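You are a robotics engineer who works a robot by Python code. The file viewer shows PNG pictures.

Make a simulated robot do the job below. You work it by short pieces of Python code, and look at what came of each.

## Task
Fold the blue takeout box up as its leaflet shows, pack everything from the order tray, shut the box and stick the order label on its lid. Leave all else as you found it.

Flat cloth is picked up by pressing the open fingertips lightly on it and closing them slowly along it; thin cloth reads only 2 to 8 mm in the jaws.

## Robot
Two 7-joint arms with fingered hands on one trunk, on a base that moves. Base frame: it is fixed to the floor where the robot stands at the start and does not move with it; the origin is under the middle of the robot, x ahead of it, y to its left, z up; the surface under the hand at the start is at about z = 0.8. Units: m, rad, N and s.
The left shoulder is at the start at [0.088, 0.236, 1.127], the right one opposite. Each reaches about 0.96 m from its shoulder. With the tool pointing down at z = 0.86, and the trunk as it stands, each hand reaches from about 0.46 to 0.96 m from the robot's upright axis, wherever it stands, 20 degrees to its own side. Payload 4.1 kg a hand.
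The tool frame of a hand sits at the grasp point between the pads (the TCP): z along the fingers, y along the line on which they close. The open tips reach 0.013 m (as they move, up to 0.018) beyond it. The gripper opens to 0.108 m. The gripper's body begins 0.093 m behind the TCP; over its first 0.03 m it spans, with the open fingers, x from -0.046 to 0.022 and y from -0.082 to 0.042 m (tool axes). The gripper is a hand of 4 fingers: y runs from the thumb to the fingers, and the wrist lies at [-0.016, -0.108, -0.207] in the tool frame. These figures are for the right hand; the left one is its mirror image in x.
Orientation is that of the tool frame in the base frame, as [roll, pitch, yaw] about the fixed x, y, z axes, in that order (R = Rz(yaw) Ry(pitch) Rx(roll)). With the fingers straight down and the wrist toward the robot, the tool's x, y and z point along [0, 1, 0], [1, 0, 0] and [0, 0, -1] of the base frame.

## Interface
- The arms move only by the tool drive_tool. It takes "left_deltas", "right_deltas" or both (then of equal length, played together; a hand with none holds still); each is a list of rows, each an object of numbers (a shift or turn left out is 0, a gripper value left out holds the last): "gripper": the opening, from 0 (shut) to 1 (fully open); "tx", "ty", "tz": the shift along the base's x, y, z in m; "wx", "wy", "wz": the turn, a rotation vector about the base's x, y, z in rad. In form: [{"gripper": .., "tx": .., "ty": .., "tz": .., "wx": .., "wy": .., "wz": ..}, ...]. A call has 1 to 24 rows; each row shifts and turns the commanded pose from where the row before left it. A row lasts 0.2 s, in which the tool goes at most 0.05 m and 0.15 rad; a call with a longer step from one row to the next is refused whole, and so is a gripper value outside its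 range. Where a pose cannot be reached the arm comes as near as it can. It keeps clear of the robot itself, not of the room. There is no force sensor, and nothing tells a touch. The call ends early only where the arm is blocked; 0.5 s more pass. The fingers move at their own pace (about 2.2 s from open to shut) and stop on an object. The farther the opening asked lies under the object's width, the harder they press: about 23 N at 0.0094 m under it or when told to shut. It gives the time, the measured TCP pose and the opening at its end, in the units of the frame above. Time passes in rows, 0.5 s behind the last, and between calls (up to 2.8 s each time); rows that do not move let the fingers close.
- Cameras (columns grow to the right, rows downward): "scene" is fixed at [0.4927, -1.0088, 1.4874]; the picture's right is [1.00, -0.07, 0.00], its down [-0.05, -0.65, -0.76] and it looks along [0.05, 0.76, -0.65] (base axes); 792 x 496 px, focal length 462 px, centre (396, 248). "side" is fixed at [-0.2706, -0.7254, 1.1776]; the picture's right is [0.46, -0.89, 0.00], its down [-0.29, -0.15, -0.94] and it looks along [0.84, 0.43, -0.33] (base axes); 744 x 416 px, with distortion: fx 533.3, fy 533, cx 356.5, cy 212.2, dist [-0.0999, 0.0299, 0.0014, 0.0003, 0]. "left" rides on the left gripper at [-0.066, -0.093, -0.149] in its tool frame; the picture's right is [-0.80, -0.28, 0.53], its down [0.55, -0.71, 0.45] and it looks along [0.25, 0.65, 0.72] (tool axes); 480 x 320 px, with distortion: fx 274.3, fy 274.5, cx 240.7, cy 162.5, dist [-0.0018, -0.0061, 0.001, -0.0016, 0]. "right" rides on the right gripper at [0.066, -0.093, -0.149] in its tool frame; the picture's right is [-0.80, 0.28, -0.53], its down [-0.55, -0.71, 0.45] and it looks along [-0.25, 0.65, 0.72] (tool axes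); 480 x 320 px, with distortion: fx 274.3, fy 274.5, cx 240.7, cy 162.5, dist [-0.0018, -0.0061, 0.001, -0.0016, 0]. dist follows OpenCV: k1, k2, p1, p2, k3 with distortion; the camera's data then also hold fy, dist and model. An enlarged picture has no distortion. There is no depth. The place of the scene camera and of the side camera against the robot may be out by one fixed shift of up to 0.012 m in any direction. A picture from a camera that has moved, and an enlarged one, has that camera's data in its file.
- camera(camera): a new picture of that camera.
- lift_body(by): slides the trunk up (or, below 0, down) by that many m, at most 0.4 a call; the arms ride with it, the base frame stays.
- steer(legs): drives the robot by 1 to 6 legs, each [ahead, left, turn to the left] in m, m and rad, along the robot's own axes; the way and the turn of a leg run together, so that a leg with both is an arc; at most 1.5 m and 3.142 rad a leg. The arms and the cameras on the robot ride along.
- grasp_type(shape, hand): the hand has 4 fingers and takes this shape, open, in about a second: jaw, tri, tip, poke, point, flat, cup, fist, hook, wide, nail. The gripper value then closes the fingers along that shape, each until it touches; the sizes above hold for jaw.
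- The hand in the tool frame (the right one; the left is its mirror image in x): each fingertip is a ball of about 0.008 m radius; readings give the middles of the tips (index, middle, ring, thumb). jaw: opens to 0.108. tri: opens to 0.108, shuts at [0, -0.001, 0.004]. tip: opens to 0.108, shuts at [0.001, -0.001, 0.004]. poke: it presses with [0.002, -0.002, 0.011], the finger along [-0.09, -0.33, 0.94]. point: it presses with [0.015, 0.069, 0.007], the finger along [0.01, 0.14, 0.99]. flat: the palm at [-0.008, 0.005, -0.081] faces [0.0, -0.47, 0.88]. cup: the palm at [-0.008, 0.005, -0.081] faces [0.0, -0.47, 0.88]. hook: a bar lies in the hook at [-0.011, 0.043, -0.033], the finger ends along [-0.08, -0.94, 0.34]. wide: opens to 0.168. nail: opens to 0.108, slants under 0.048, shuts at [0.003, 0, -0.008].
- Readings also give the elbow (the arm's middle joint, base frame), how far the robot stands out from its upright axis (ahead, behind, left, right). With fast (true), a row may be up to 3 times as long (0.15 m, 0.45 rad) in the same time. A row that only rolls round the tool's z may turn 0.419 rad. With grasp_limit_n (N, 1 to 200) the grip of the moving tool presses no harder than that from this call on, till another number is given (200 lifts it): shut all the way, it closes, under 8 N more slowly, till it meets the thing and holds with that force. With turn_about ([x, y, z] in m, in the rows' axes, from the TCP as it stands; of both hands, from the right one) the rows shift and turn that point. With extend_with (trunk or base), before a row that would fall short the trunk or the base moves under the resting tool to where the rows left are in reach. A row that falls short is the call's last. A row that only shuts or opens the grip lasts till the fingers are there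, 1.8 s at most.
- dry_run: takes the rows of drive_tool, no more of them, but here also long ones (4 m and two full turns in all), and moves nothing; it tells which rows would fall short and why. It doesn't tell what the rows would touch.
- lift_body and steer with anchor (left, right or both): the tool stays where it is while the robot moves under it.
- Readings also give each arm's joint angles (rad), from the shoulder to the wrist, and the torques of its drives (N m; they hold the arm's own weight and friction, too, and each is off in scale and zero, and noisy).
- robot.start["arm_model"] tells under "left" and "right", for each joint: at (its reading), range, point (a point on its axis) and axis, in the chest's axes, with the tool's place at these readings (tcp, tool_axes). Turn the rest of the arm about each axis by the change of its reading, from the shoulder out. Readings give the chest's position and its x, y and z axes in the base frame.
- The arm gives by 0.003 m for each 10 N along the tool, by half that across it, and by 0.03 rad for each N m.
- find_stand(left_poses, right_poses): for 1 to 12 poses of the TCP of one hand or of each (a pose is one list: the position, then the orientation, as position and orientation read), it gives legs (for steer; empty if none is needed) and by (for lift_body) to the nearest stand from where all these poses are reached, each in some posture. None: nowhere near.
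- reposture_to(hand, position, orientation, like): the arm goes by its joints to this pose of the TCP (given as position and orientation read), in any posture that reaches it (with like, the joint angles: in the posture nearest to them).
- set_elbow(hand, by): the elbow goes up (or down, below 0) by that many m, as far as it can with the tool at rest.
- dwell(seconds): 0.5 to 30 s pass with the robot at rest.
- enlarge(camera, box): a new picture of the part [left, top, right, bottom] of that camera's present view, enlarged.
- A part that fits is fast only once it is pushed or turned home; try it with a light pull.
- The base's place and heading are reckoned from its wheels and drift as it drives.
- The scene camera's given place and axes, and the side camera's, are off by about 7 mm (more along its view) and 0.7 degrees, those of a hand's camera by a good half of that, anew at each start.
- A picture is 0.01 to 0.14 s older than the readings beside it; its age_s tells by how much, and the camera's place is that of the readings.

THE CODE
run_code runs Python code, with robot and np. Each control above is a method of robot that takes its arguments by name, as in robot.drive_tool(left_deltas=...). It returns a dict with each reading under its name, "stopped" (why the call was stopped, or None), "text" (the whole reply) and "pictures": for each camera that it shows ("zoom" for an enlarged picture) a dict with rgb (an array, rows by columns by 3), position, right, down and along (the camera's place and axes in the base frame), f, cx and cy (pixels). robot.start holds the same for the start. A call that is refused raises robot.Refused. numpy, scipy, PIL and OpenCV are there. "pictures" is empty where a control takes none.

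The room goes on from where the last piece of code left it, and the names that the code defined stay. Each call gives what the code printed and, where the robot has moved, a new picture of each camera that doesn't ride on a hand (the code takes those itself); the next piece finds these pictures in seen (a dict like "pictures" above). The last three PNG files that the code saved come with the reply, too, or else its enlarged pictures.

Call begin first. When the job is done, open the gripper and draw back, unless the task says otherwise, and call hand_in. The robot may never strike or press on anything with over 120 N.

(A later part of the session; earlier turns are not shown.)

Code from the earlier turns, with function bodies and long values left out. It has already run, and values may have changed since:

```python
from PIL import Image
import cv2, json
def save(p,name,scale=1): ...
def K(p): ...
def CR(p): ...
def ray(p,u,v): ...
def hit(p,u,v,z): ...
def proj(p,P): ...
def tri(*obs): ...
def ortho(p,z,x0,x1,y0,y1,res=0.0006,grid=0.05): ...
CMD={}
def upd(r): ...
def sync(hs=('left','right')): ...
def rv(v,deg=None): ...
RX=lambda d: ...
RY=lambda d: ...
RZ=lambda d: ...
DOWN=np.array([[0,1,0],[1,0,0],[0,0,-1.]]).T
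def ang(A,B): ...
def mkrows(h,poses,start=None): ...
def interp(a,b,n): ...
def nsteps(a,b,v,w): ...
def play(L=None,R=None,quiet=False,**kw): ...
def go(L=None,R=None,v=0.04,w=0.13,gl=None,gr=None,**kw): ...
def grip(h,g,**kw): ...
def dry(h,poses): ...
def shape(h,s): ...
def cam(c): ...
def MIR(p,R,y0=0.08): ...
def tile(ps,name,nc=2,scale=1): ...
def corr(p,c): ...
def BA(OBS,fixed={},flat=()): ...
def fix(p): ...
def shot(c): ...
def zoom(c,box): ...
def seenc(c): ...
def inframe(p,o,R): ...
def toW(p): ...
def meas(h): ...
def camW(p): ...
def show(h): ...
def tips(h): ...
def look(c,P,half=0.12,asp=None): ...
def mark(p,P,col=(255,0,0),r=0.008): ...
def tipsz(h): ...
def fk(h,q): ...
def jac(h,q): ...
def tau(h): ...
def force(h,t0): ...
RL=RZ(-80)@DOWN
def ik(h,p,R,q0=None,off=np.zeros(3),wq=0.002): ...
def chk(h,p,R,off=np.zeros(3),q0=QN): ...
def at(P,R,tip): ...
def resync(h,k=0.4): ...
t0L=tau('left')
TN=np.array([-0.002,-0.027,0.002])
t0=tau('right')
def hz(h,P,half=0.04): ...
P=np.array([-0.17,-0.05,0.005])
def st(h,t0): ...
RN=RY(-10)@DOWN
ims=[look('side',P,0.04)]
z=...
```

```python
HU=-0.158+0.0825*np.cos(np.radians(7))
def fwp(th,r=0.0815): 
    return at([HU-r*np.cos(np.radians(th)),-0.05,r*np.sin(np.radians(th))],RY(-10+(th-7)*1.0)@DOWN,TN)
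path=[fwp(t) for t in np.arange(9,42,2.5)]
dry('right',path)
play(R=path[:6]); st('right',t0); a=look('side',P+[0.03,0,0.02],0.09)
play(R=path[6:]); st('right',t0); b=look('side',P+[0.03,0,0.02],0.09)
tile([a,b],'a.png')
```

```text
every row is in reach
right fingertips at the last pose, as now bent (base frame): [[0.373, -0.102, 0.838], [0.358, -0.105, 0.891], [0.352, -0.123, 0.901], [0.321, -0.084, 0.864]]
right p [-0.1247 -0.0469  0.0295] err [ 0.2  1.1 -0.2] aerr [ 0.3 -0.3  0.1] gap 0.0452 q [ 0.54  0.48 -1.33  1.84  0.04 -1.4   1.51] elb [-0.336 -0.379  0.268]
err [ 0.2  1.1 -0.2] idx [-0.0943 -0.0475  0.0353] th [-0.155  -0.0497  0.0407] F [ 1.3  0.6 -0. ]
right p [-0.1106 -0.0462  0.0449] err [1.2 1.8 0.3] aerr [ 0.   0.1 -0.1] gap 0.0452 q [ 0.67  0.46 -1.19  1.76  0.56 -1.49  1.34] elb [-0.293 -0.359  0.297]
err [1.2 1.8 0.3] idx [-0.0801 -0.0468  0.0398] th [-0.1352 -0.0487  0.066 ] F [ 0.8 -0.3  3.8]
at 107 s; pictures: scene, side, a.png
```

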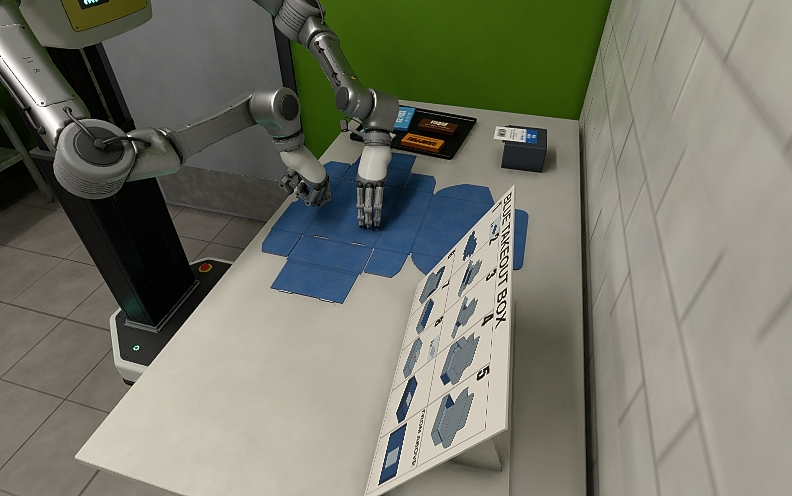

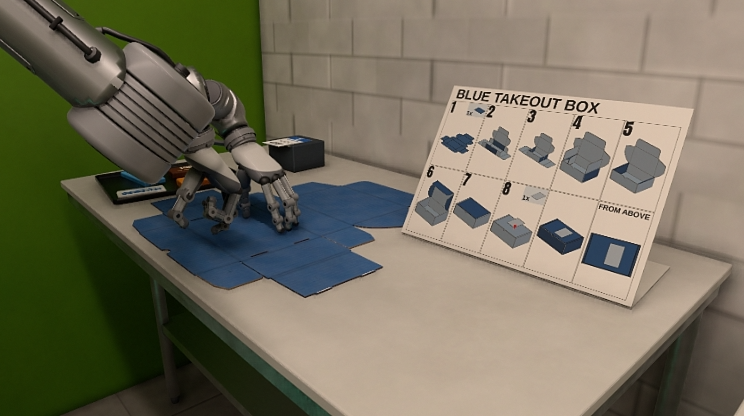

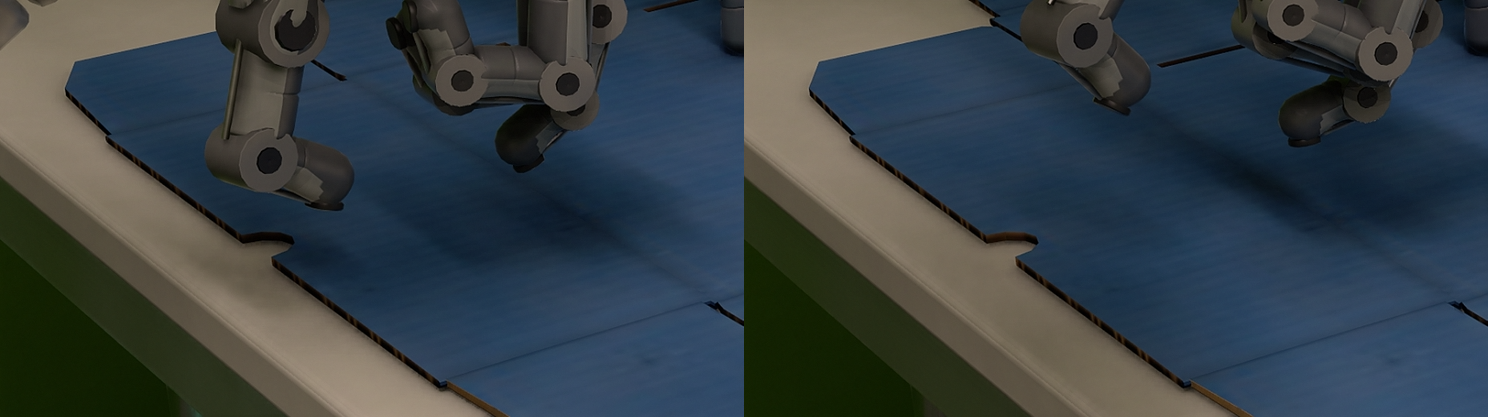

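```python
go(L=(np.array([0.04,0.0,0.06]),RL),R=(CMD['right'][0]+[0,0,0.04],None))
RP=RY(8)@DOWN
IN=np.array([0.0,0.029,0.003])
shape('left','nail')
go(L=at([0.105,0.235,0.09],RZ(-10)@RP,IN),R=at([0.105,-0.24,0.09],RZ(10)@RP,IN),gl=0.42)
resync('left');resync('right')
z=zoom('scene',[220,130,540,330])
Image.fromarray(ortho(z,0.003,-0.27,0.40,-0.35,0.35,res=0.0007)).save('a.png')
tile([shot('left'),shot('right')],'b.png',2,1.5)
```

```text
left p [ 0.0419 -0.0005  0.059 ] err [ 1.9 -0.5 -1. ] aerr [ 0.1 -0.3 -0. ] gap 0.1045 q [ 0.96  0.44 -1.2   1.25  1.44 -0.78 -0.63] elb [-0.221  0.312  0.377]
right p [-0.1119 -0.0476  0.0837] err [-0.1  0.4 -0.9] aerr [ 0.   0.1 -0.1] gap 0.0452 q [ 0.7   0.48 -1.17  1.86  0.61 -1.57  1.37] elb [-0.28  -0.371  0.308]
left nail [[-0.0017, 0.0609, 0.0028], [0.0089, -0.004, -0.0491], [0.0268, -0.0082, -0.055], [0.0068, -0.0608, 0.0023]] 0.1012
left p [0.0756 0.2376 0.099 ] err [-1.5 -2.3  2. ] aerr [ 0.3 -0.1 -0.1] gap 0.0458 q [ 0.74  0.75 -1.01  1.51  0.69 -1.    0.76] elb [-0.293  0.44   0.374]
right p [ 0.0788 -0.2434  0.0976] err [1.7 1.5 0.6] aerr [ 0.2  0.1 -0. ] gap 0.0452 q [ 0.76  0.77 -1.06  1.53  0.68 -0.99  0.83] elb [-0.282 -0.463  0.378]
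at 114 s; pictures: scene, side, a.png, b.png
```

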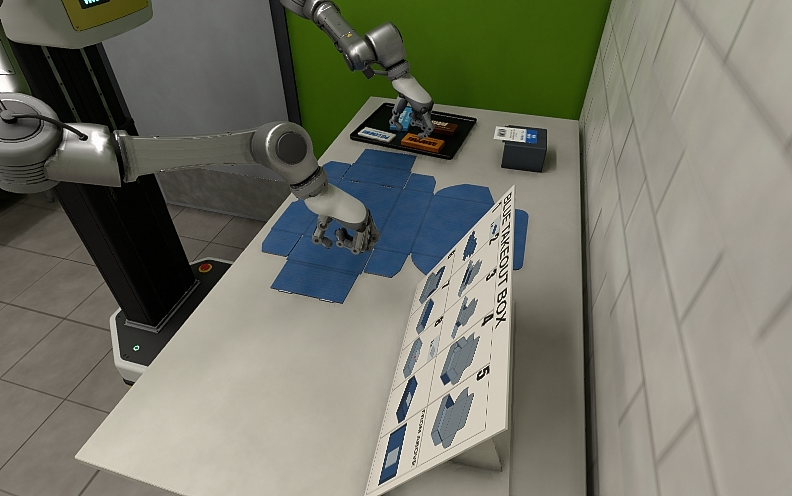

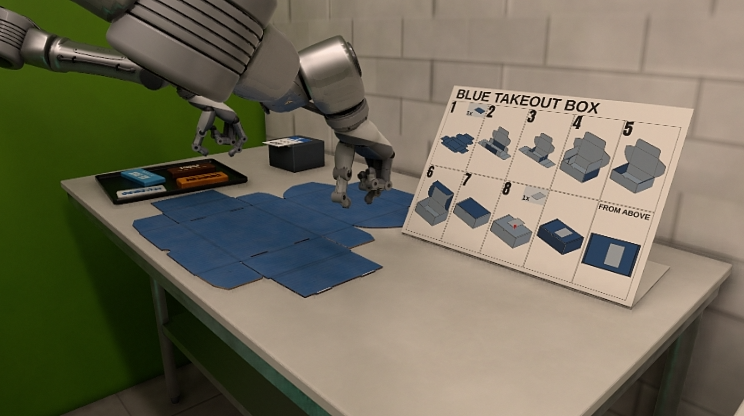

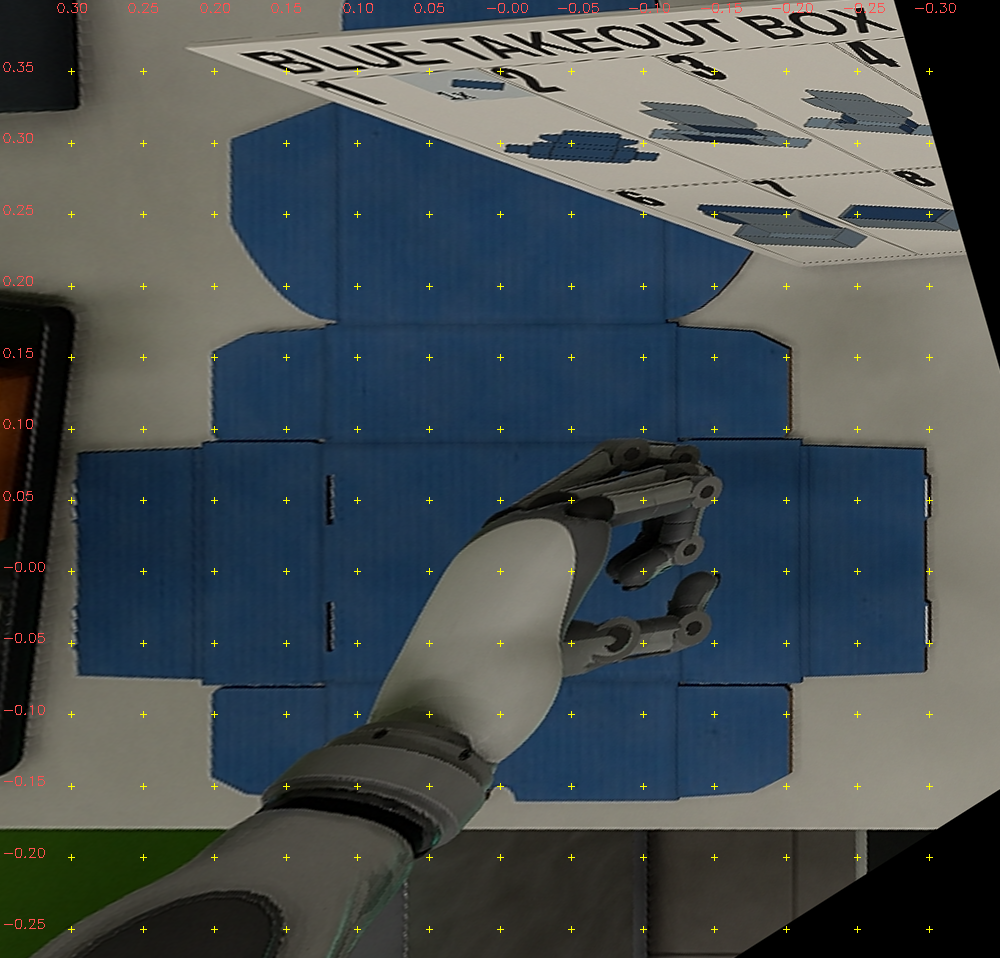

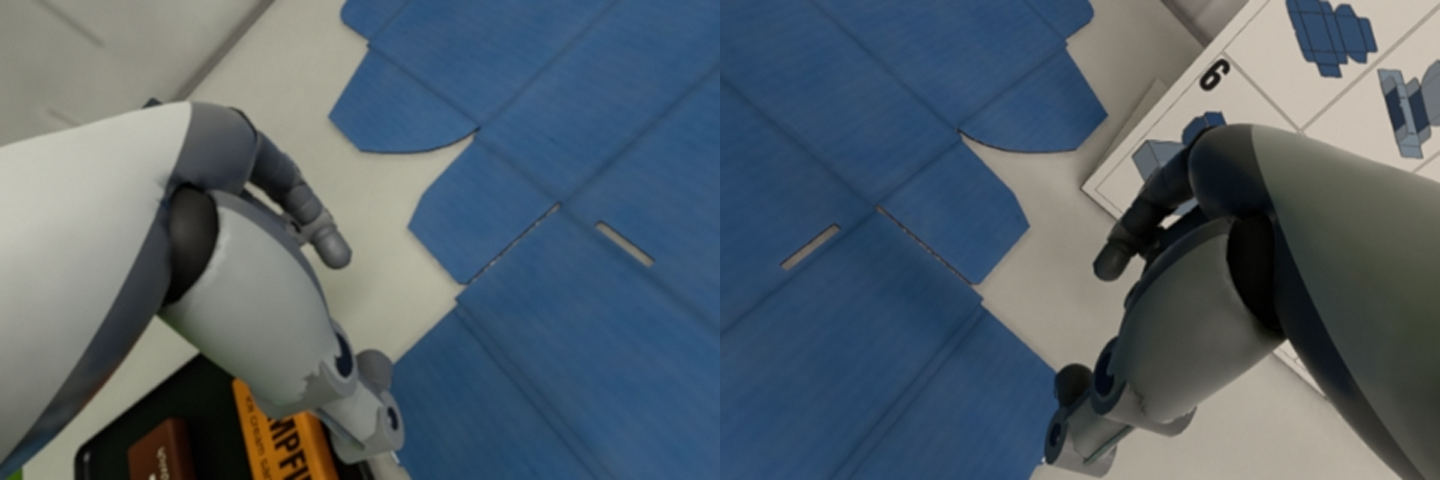

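```python
RPL=RZ(-3)@RP; RPR=RZ(3)@RP
go(L=at([0.102,0.24,0.012],RPL,IN),R=at([0.102,-0.24,0.012],RPR,IN),v=0.02); resync('left');resync('right')
go(L=at([0.102,0.24,0.007],RPL,IN),R=at([0.102,-0.24,0.007],RPR,IN),v=0.02); resync('left');resync('right')
t0=tau('right');t0L=tau('left')
for z in(0.002,0.0,-0.0015):
    go(L=at([0.102,0.24,z],RPL,IN),R=at([0.102,-0.24,z],RPR,IN),quiet=True); st('left',t0L); st('right',t0)
ims=[look('side',[0.09,-0.24,0.01],0.06)]
go(L=at([0.075,0.24,z],RPL,IN),R=at([0.075,-0.24,z],RPR,IN),v=0.004,quiet=True); st('left',t0L); st('right',t0)
ims+=[look('side',[0.07,-0.24,0.01],0.06),hz('left',[0.075,0.24,0.0]),hz('right',[0.075,-0.24,0.0])]
tile(ims,'a.png')
```

```text
left p [0.0749 0.241  0.0203] err [ 1.2 -0.5  1.3] aerr [ 0.2  0.  -0.1] gap 0.0458 q [ 0.67  0.63 -1.02  1.32  0.55 -0.91  0.85] elb [-0.304  0.407  0.333]
right p [ 0.0737 -0.2407  0.0186] err [-0.   0.8 -0.4] aerr [0.3 0.2 0.3] gap 0.0452 q [ 0.67  0.64 -1.06  1.35  0.54 -0.92  0.94] elb [-0.295 -0.428  0.333]
left p [0.0742 0.2426 0.0147] err [0.4 1.1 0.7] aerr [ 0.2  0.  -0.1] gap 0.0458 q [ 0.66  0.62 -1.02  1.3   0.55 -0.9   0.84] elb [-0.304  0.403  0.33 ]
right p [ 0.0741 -0.2407  0.0132] err [ 0.4  0.8 -0.8] aerr [ 0.1 -0.3  0. ] gap 0.0452 q [ 0.67  0.63 -1.06  1.33  0.52 -0.9   0.94] elb [-0.294 -0.425  0.33 ]
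err [ 0.3  1.2 -1.3] idx [0.1048 0.2412 0.0113] th [0.0443 0.2447 0.0204] F [ 1.7 -0.6 -2.7]
err [ 0.8  1.6 -0.2] idx [ 0.1052 -0.2388  0.0127] th [ 0.0451 -0.244   0.0219] F [-0.1 -0.4  0.4]
err [ 1.  -0.3 -0.2] idx [0.1055 0.2396 0.0103] th [0.045  0.2434 0.0196] F [ 0.2 -0.2 -0.6]
err [-0.8  0.3  1.1] idx [ 0.1036 -0.2402  0.012 ] th [ 0.0435 -0.2454  0.0212] F [ 0.5  0.1 -0.5]
err [ 0.5  0.5 -1.4] idx [0.1045 0.239  0.008 ] th [0.0444 0.2441 0.0168] F [ 3.  -1.3 -7.6]
err [-1.   0.1  0.4] idx [ 0.1035 -0.2404  0.0098] th [ 0.0433 -0.2456  0.019 ] F [ 1.4  0.2 -3.9]
err [0.9 0.  1.5] idx [0.0795 0.2399 0.0109] th [0.0178 0.2435 0.0196] F [-3.5 -0.  -4. ]
err [-0.6 -1.8  1.4] idx [ 0.0768 -0.2422  0.0109] th [ 0.0167 -0.2475  0.0199] F [-1.3 -1.  -4.8]
at 120 s; pictures: scene, side, a.png
```

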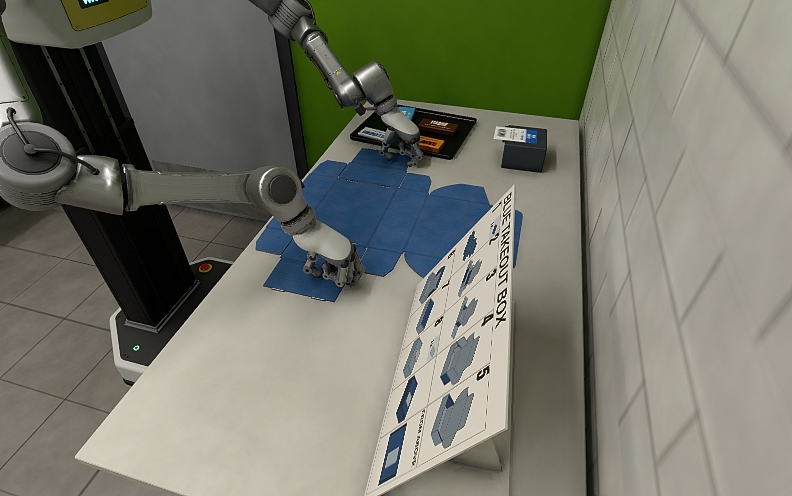

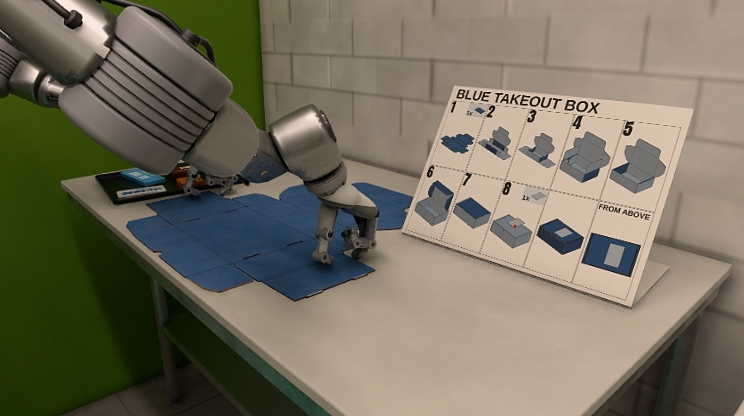

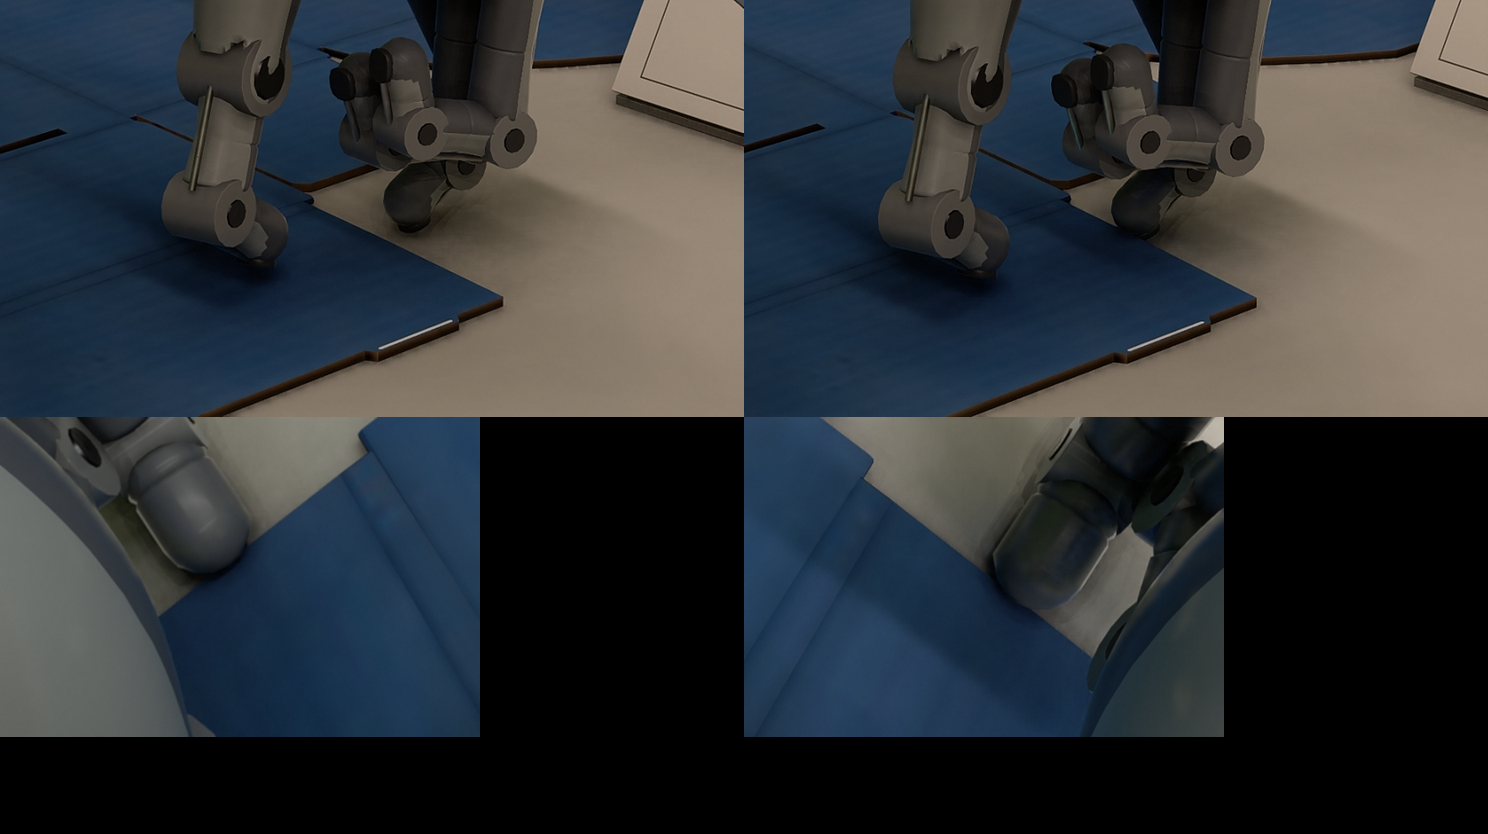

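```python
go(L=at([0.024,0.24,z],RPL,IN),R=at([0.024,-0.24,z],RPR,IN),v=0.005,quiet=True); st('left',t0L); st('right',t0)
ims=[look('side',[0.02,-0.24,0.01],0.06)]
go(L=at([0.022,0.24,0.008],RPL,IN),R=at([0.022,-0.24,0.008],RPR,IN),v=0.003,quiet=True)
ims+=[look('side',[0.02,-0.24,0.01],0.06)]
go(L=at([0.03,0.24,0.06],RPL,IN),R=at([0.03,-0.24,0.06],RPR,IN),v=0.015,quiet=True)
tile(ims,'a.png')
go(L=(np.array([0.0,0.15,0.12]),RZ(-45)@DOWN),R=(np.array([-0.2,-0.33,0.12]),RZ(40)@RY(-20)@DOWN))
z=zoom('scene',[200,130,520,330])
Image.fromarray(ortho(z,0.003,-0.27,0.40,-0.35,0.35,res=0.0007)).save('b.png')
```

```text
err [1.6 1.  1.6] idx [0.0279 0.2408 0.011 ] th [-0.0318  0.2457  0.0207] F [-2.5  0.2 -2. ]
err [ 0.5 -0.8  1.7] idx [ 0.0269 -0.2411  0.0112] th [-0.0332 -0.2465  0.0202] F [-3.7 -0.2 -4.4]
left p [0.0008 0.1501 0.1181] err [ 0.8  0.1 -1.9] aerr [-0.3 -0.   0.2] gap 0.0459 q [ 0.74  0.87 -1.15  1.81  0.81 -0.75  0.38] elb [-0.306  0.475  0.395]
right p [-0.2026 -0.3329  0.1233] err [-2.6 -2.9  3.3] aerr [ 0.   0.1 -0.1] gap 0.0459 q [-0.26  1.25 -0.65  2.08 -0.09 -0.06  0.88] elb [-0.587 -0.61   0.428]
at 128 s; pictures: scene, side, a.png, b.png
```

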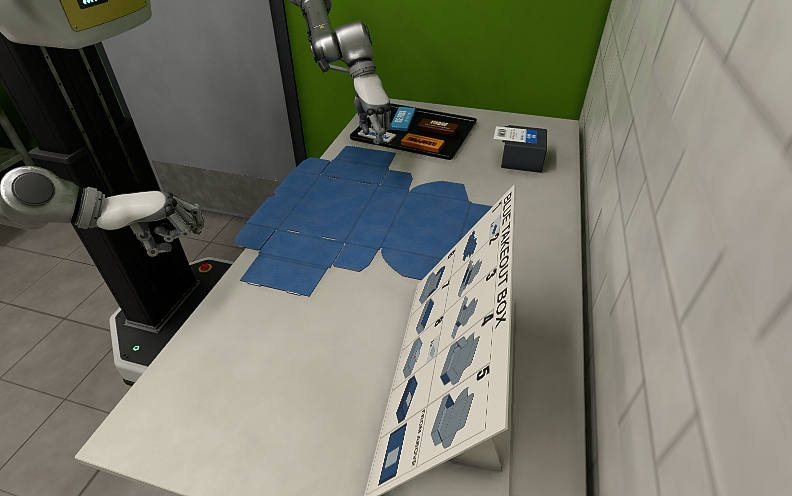

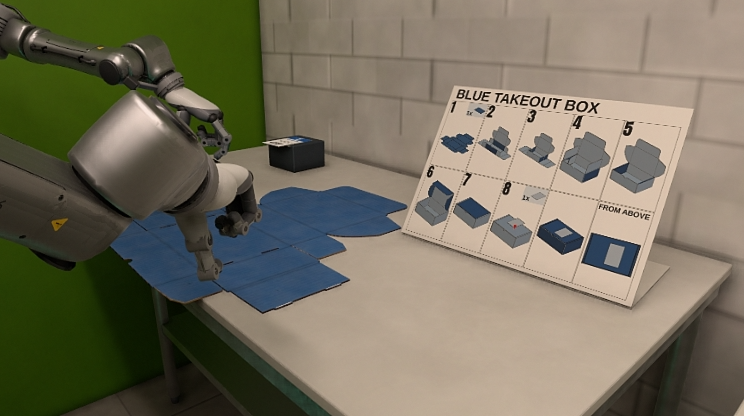

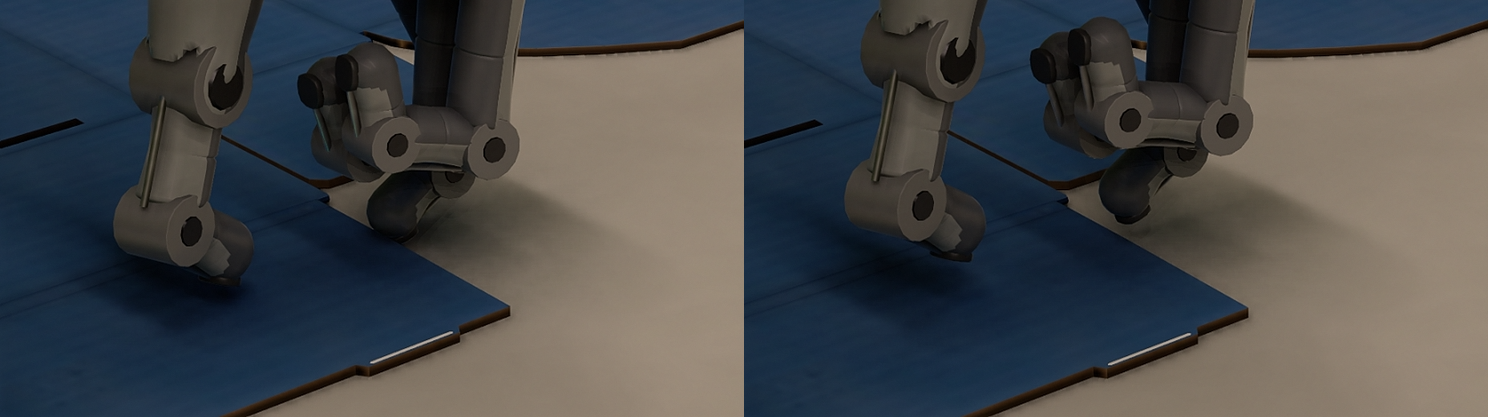

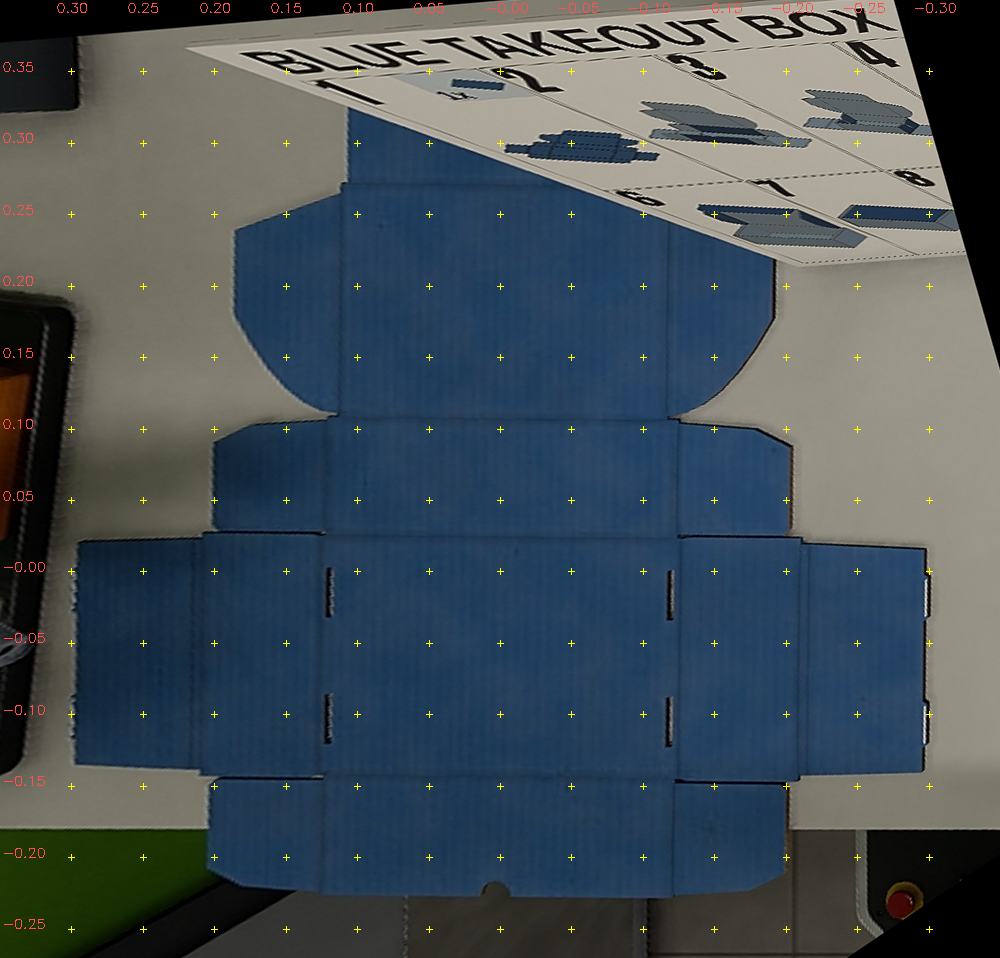

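```python
# box model
def boxmodel(B):
    T={}; out={}
    o=np.array([B['u'],B['v'],B.get('z',0.0015)]); R0=RZ(B['yaw'])@RY(B.get('pitch',0))@RX(B.get('roll',0))
    T['base']=(R0,o)
    def hinge(n,par,p,ax):
        Rp,tp=T[par]; Ri=rv(np.array(ax,float)*np.radians(B.get(n,0))); p=np.array([p[0],p[1],0.])
        T[n]=(Rp@Ri,Rp@(p-Ri@p)+tp)
    poly={'base':[(-.084,-.126),(.084,-.126),(.084,.126),(-.084,.126)]}
    hinge('F','base',(-.084,0),(0,1,0)); poly['F']=[(-.084,-.123),(-.1665,-.123),(-.1665,.123),(-.084,.123)]
    hinge('B','base',(.084,0),(0,-1,0)); poly['B']=[(.084,-.123),(.167,-.123),(.167,.123),(.084,.123)]
    hinge('lid','B',(.167,0),(0,-1,0)); poly['lid']=[(.167,-.114),(.331,-.114),(.331,.114),(.167,.114)]
    hinge('tuck','lid',(.331,0),(0,-1,0)); poly['tuck']=[(.331,-.11),(.385,-.11),(.401,-.104),(.408,-.088),(.408,.088),(.401,.104),(.385,.11),(.331,.11)]
    for s,k in((1,'L'),(-1,'R')):
        for t,w in((-1,'F'),(1,'B')):
            hinge('e'+k+w,w,(0,s*.123),(s,0,0)); poly['e'+k+w]=[(t*a,s*b) for a,b in[(.087,.123),(.087,.198),(.091,.202),(.149,.202),(.161,.177),(.164,.123)]]
        hinge('s'+k,'base',(0,s*.1265),(s,0,0)); poly['s'+k]=[(-.085,s*.1265),(-.085,s*.2095),(.085,s*.2095),(.085,s*.1265)]
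        hinge('t'+k,'s'+k,(0,s*.2095),(s,0,0)); poly['t'+k]=[(-.081,s*.2095),(-.081,s*.216),(.081,s*.216),(.081,s*.2095)]
        hinge('i'+k,'t'+k,(0,s*.216),(s,0,0)); poly['i'+k]=[(-.081,s*.216),(-.078,s*.297),(.078,s*.297),(.081,s*.216)]
        hinge('d'+k,'lid',(0,s*.114),(s,0,0)); poly['d'+k]=[(a,s*b) for a,b in[(.169,.114),(.176,.137),(.195,.16),(.24,.189),(.297,.189),(.323,.114)]]
    for n in poly: out[n]=np.array([[a,b,0] for a,b in poly[n]])@T[n][0].T+T[n][1]
    return out,T
def bpt(B,n,a,b,c=0):
    T=boxmodel(B)[1][n]; return T[0]@np.array([a,b,c])+T[1]
def over(p,B,only=None,col=(255,255,0)):
    im=np.ascontiguousarray(np.asarray(p['rgb']).astype(np.uint8)).copy()
    for n,P in boxmodel(B)[0].items():
        if only and n not in only: continue
        for a,b in zip(P,np.roll(P,-1,0)):
            uv=proj(p,np.linspace(a,b,6))
            if (uv>-5000).all(): cv2.polylines(im,[np.round(uv*8).astype(np.int32)],False,col,1,cv2.LINE_AA,3)
    q=dict(p); q['rgb']=im; return q
BX=dict(u=-0.060,v=0.001,yaw=-0.45)
shape('left','jaw'); shape('right','flat')
RL=RZ(-88)@DOWN
go(L=(np.array([-0.015,0.0,0.05]),RL)); resync('left')
go(L=(np.array([-0.015,0.0,0.022]),RL),v=0.01); resync('left'); t0L=tau('left')
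go(L=(np.array([-0.015,0.0,0.008]),RL),v=0.004); print(force('left',t0L))
FT=np.array([-0.012,0.111,-0.018])
RF=RZ(20)@RY(-35)@DOWN
dry('right',[at([-0.27,-0.05,0.06],RF,FT),at([-0.27,-0.02,-0.04],RF,FT),at([-0.205,-0.005,-0.04],RF,FT)])
go(R=at([-0.27,-0.08,0.07],RF,FT)); resync('right')
tile([over(look('scene',[-0.1,0,0.02],0.3),BX)],'a.png')
```

```text
left jaw [[-0.0079, 0.055, 0.0061], [0.0102, 0.0526, 0.0042], [0.0276, 0.0549, 0.0025], [0.0073, -0.0603, 0.0026]] 0.1015
right flat [[0.012, 0.099, -0.0207], [-0.0137, 0.1078, -0.0149], [-0.0347, 0.0966, -0.0177], [0.0141, 0.0512, -0.0268]] 0.1037
left p [-0.0128 -0.0011  0.0488] err [ 2.2 -1.1 -1.2] aerr [ 0.   0.2 -0.1] gap 0.1048 q [ 0.98  0.52 -1.36  1.4   1.53 -0.71 -0.68] elb [-0.223  0.339  0.394]
left p [-0.0144 -0.0001  0.0218] err [ 0.6 -0.1 -0.2] aerr [ 0.   0.2 -0.1] gap 0.1048 q [ 0.95  0.48 -1.36  1.33  1.54 -0.7  -0.74] elb [-0.224  0.33   0.378]
left p [-0.0151 -0.001   0.0132] err [-0.1 -1.   5.2] aerr [-1.2 -0.3 -0. ] gap 0.103 q [ 0.93  0.47 -1.34  1.3   1.57 -0.69 -0.8 ] elb [-0.229  0.325  0.371]
[  1.0106  -1.7181 -15.7787]
every row is in reach
right fingertips at the last pose, as now bent (base frame): [[0.261, 0.008, 0.762], [0.274, -0.017, 0.763], [0.262, -0.04, 0.762], [0.218, 0.01, 0.735]]
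right p [-0.3532 -0.0948 -0.0097] err [-3.4  1.5 -1.3] aerr [-0.1 -0.1 -0.1] gap 0.1037 q [-0.45  0.56 -0.9   1.7  -1.94 -0.57  2.17] elb [-0.704 -0.426  0.256]
at 139 s; pictures: scene, side, a.png
```

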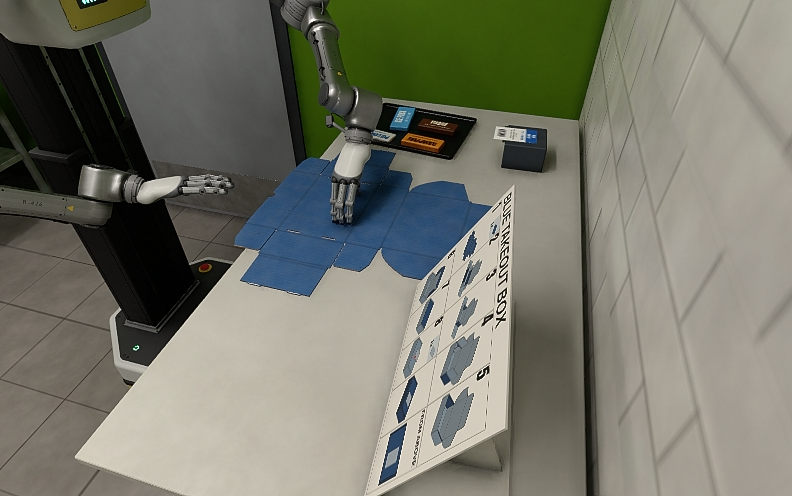

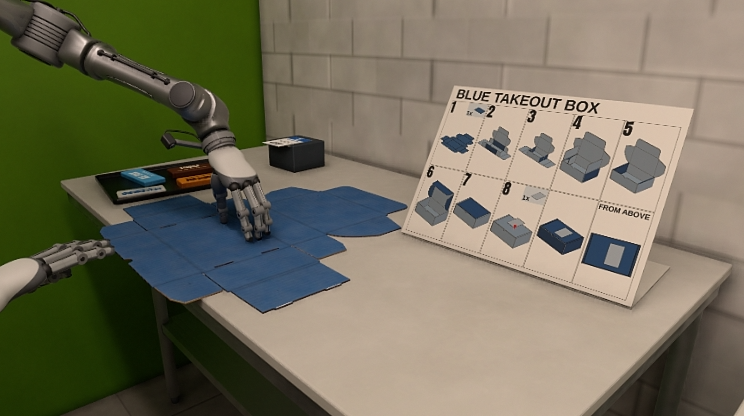

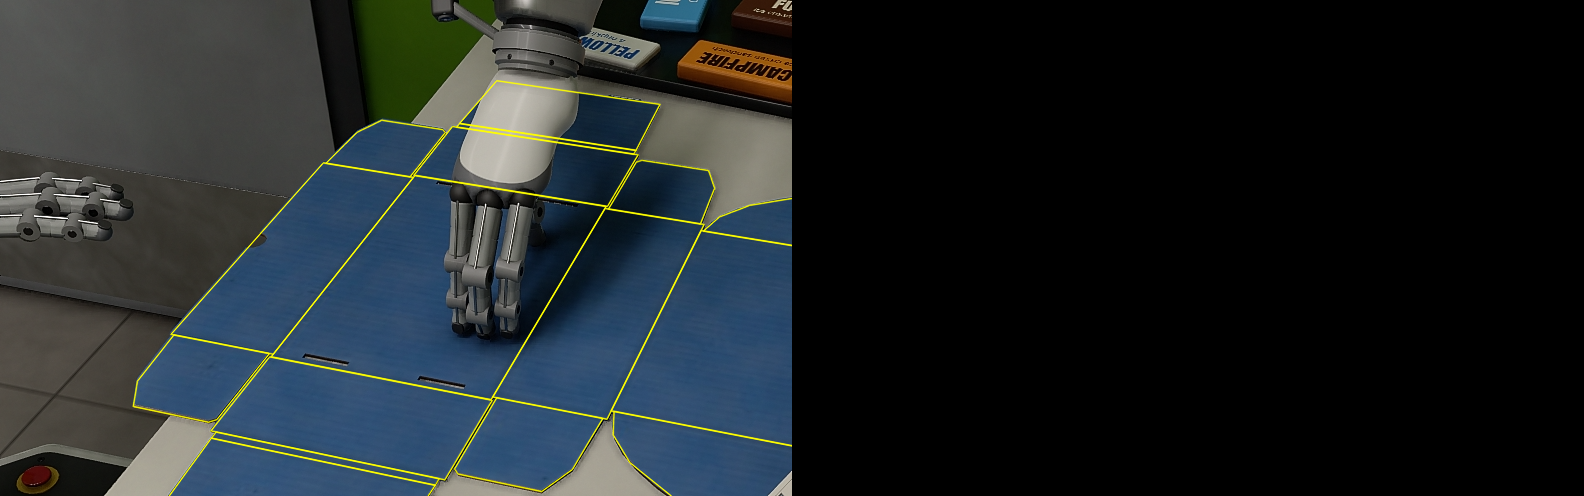

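```python
def fw(th,r=0.06,v=-0.005,off=0.0105):
    B=dict(BX,F=th); pit=np.interp(th,[0,90,130],[35,22,10])
    return at(bpt(B,'F',-0.084-r,v,-off),RZ(20)@RY(-pit)@DOWN,FT)
go(R=at([-0.27,-0.02,-0.04],RF,FT),v=0.03,quiet=True)
go(R=at([-0.204,-0.005,-0.035],RF,FT),v=0.02); resync('right'); t0=tau('right')
ims=[]
go(R=fw(0),v=0.008,quiet=True); st('right',t0)
for a,b in((5,30),(35,60),(65,90)):
    play(R=[fw(t) for t in np.arange(a,b+1,5)],quiet=True); st('right',t0)
    ims.append(over(look('side',[-0.12,-0.05,0.03],0.2),dict(BX,F=b)))
ims.append(over(look('scene',[-0.1,0,0.02],0.25),dict(BX,F=b)))
tile(ims,'a.png')
```

```text
right p [-0.2834 -0.0231 -0.116 ] err [ 0.4 -1.8 -2.6] aerr [-0.  -0.1  0. ] gap 0.1037 q [-0.18  0.3  -0.97  1.18 -2.05 -0.65  2.39] elb [-0.605 -0.337  0.194]
err [1.3 1.  0.6] idx [-0.2216  0.0166 -0.0046] th [-0.2627  0.0038 -0.0319] F [-0.1  1.7  1.4]
err [-0.7  0.4  0.5] idx [-0.2209  0.0163  0.0278] th [-0.2637  0.0026  0.0037] F [-2.4  0.7  6.6]
err [-1.1  0.4  1.6] idx [-0.2026  0.0161  0.0553] th [-0.2471  0.002   0.0348] F [-2.5  1.7 10.6]
err [1.5 1.7 1.9] idx [-0.1714  0.0179  0.0698] th [-0.2171  0.003   0.0528] F [-0.1  2.6  5.8]
at 152 s; pictures: scene, side, a.png
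```

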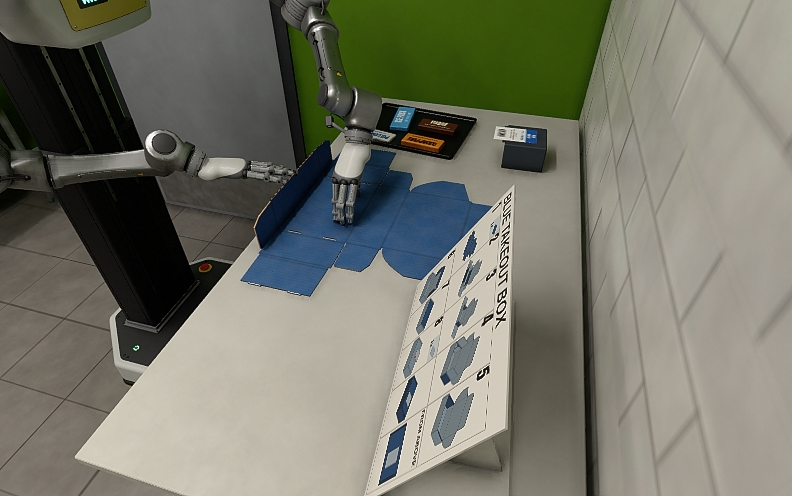

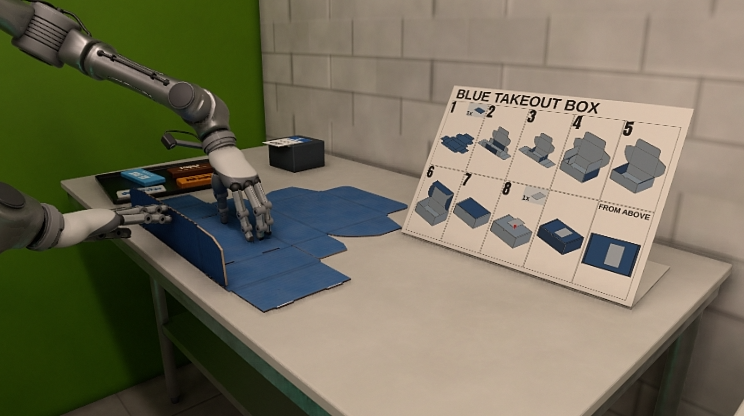

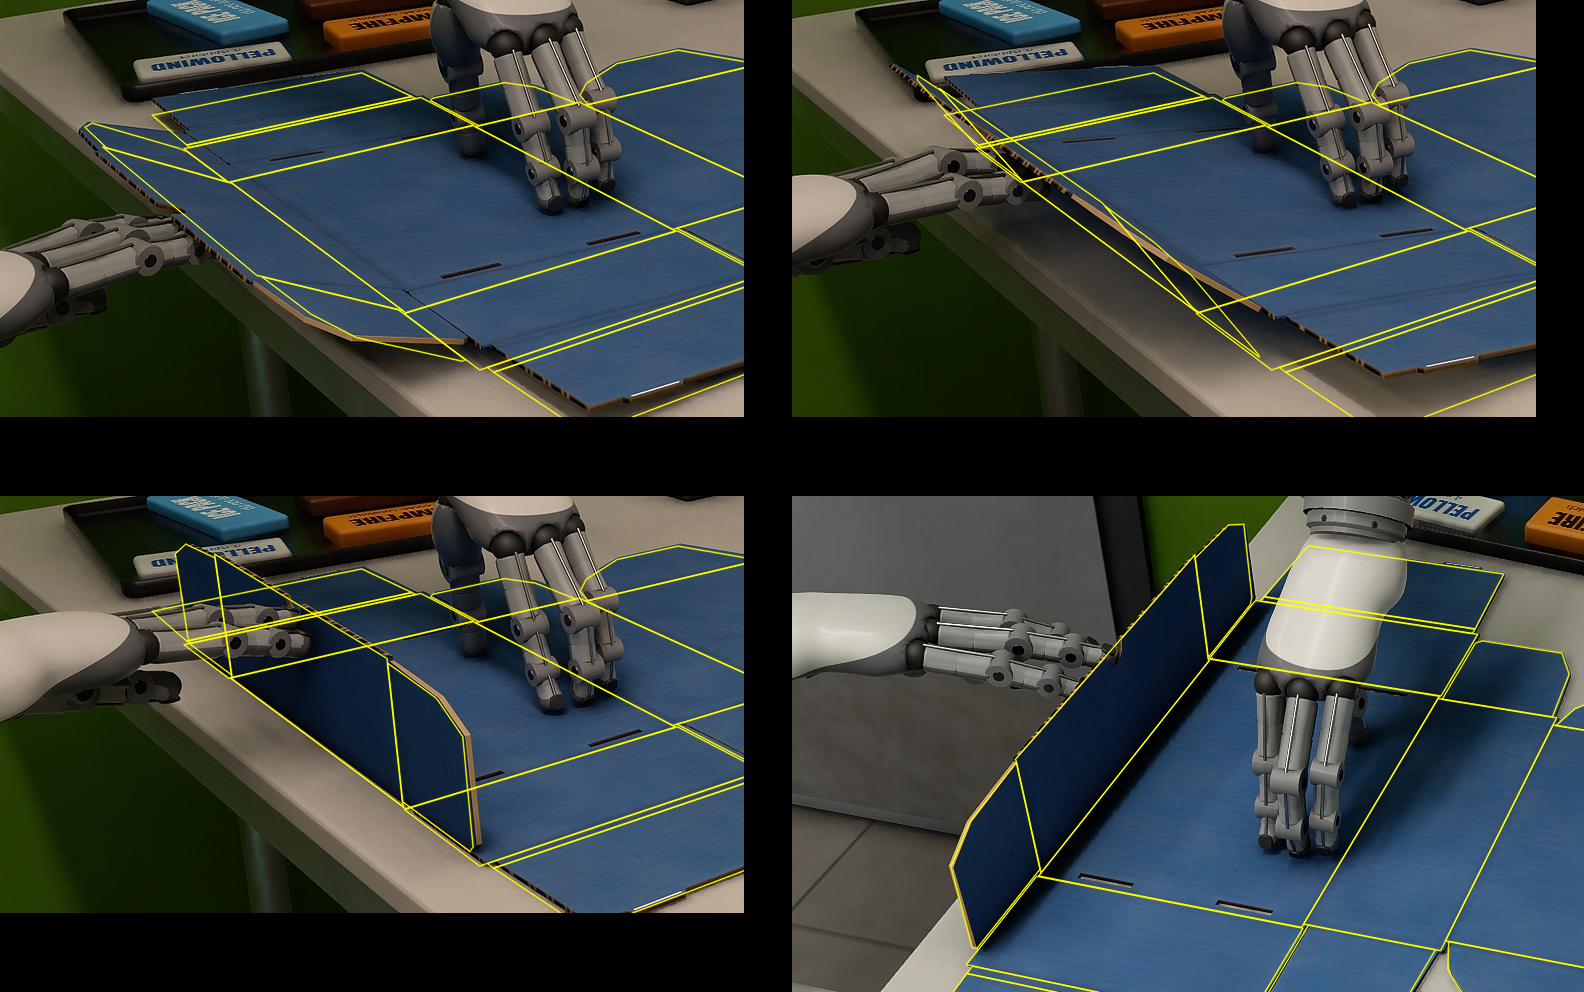

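```python
p0=CMD['right'][0].copy()
go(R=(p0+[-0.03,0,-0.003],None),v=0.005,quiet=True)
go(R=(p0+[-0.08,0,-0.01],None),v=0.02,quiet=True)
a=look('side',[-0.15,-0.1,0.03],0.15); 
upd(robot.dwell(seconds=4))
b=look('side',[-0.15,-0.1,0.03],0.15); c=look('scene',[-0.15,-0.1,0.03],0.15)
def fan(p,B,n,angs,only=None):
    cols=[(255,255,0),(255,0,0),(0,255,0),(255,0,255),(0,255,255)]
    for t,c in zip(angs,cols): p=over(p,dict(B,**{n:t}),only or [n],c)
    return p
tile([a,b,fan(b,BX,'F',[50,60,70,80],['eRF']),fan(c,BX,'F',[50,60,70,80],['eRF'])],'a.png')
```

```text
at 161 s; pictures: scene, side, a.png
```

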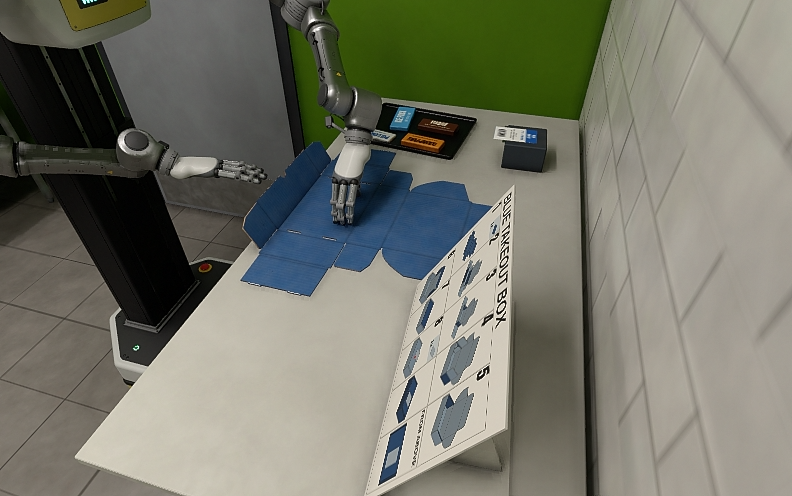

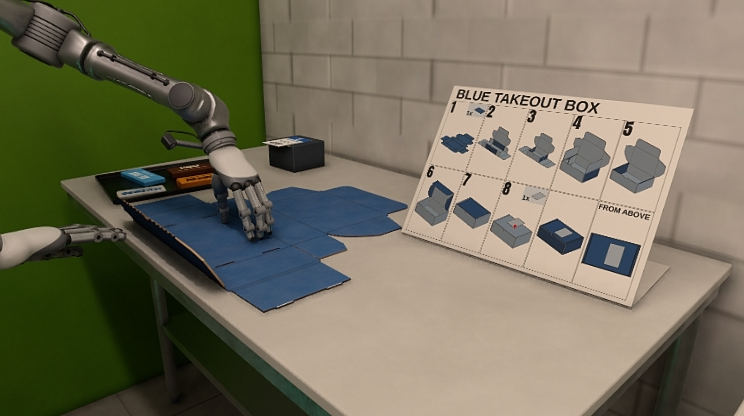

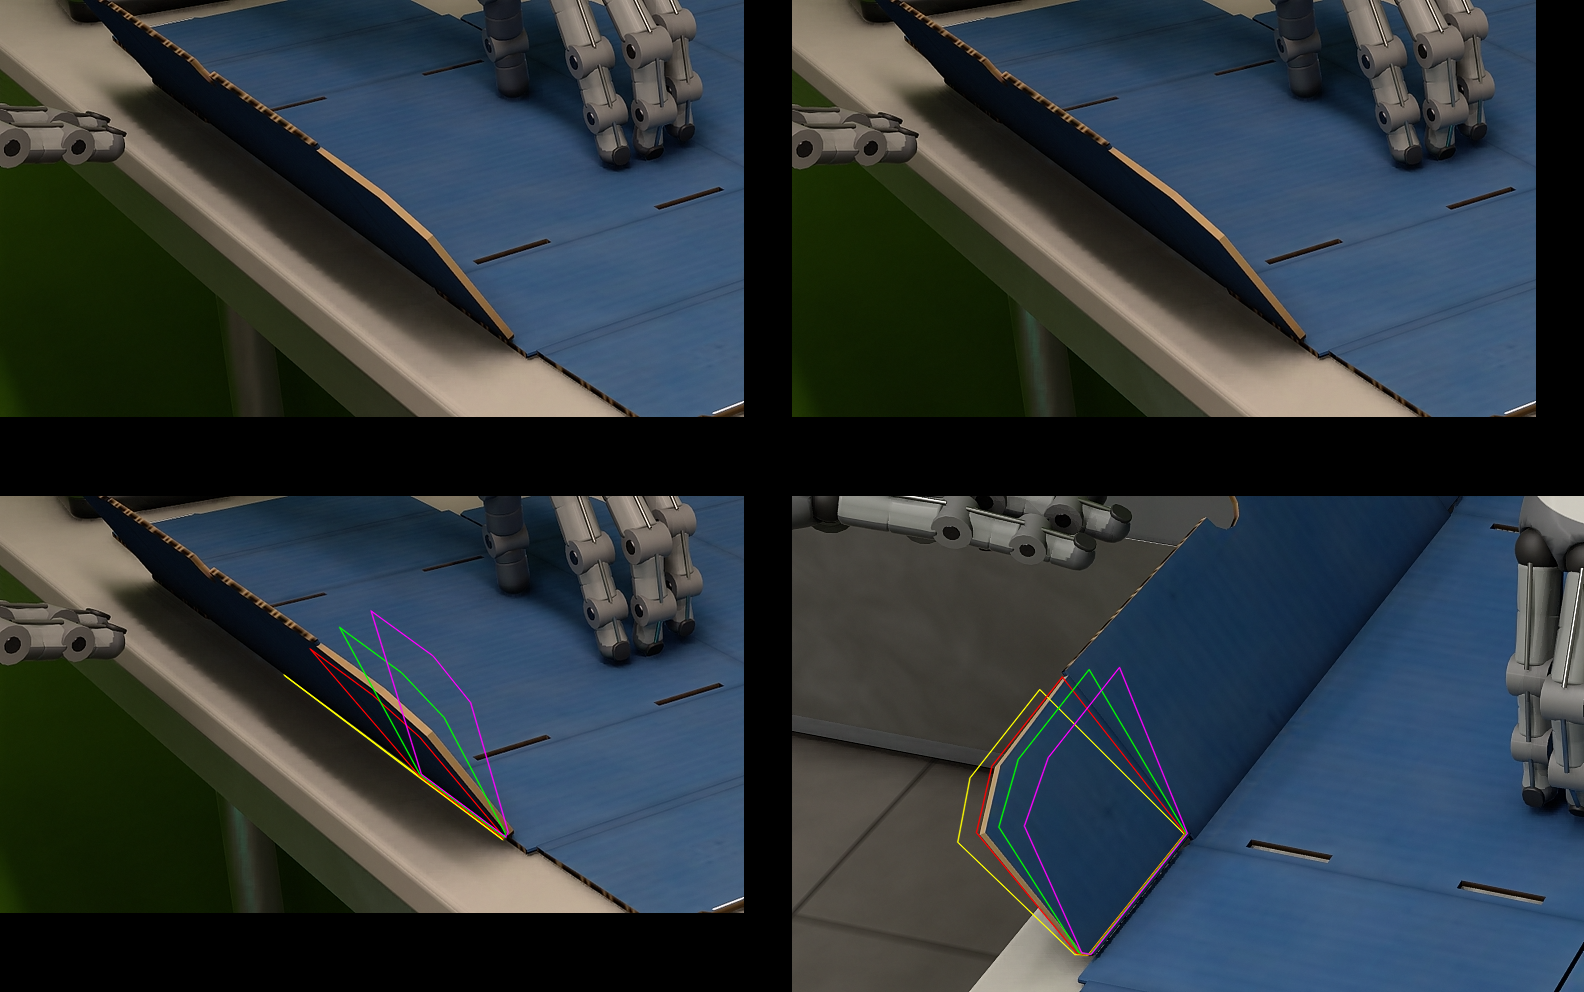

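```python
go(R=fw(55),v=0.02,quiet=True)
play(R=[fw(t) for t in list(np.arange(60,116,5))+[118]],quiet=True); st('right',t0)
a=fan(look('scene',[-0.15,-0.1,0.03],0.15),BX,'F',[110,120],['eRF'])
play(R=[fw(t) for t in np.arange(112,66,-6)],quiet=True)
b=fan(look('scene',[-0.15,-0.1,0.03],0.15),BX,'F',[80,90],['eRF'])
tile([a,b],'a.png')
```

```text
err [1.  0.8 1.4] idx [-0.1416  0.0168  0.0691] th [-0.1891  0.0014  0.0591] F [7.6 3.3 3.8]
at 170 s; pictures: scene, side, a.png
```

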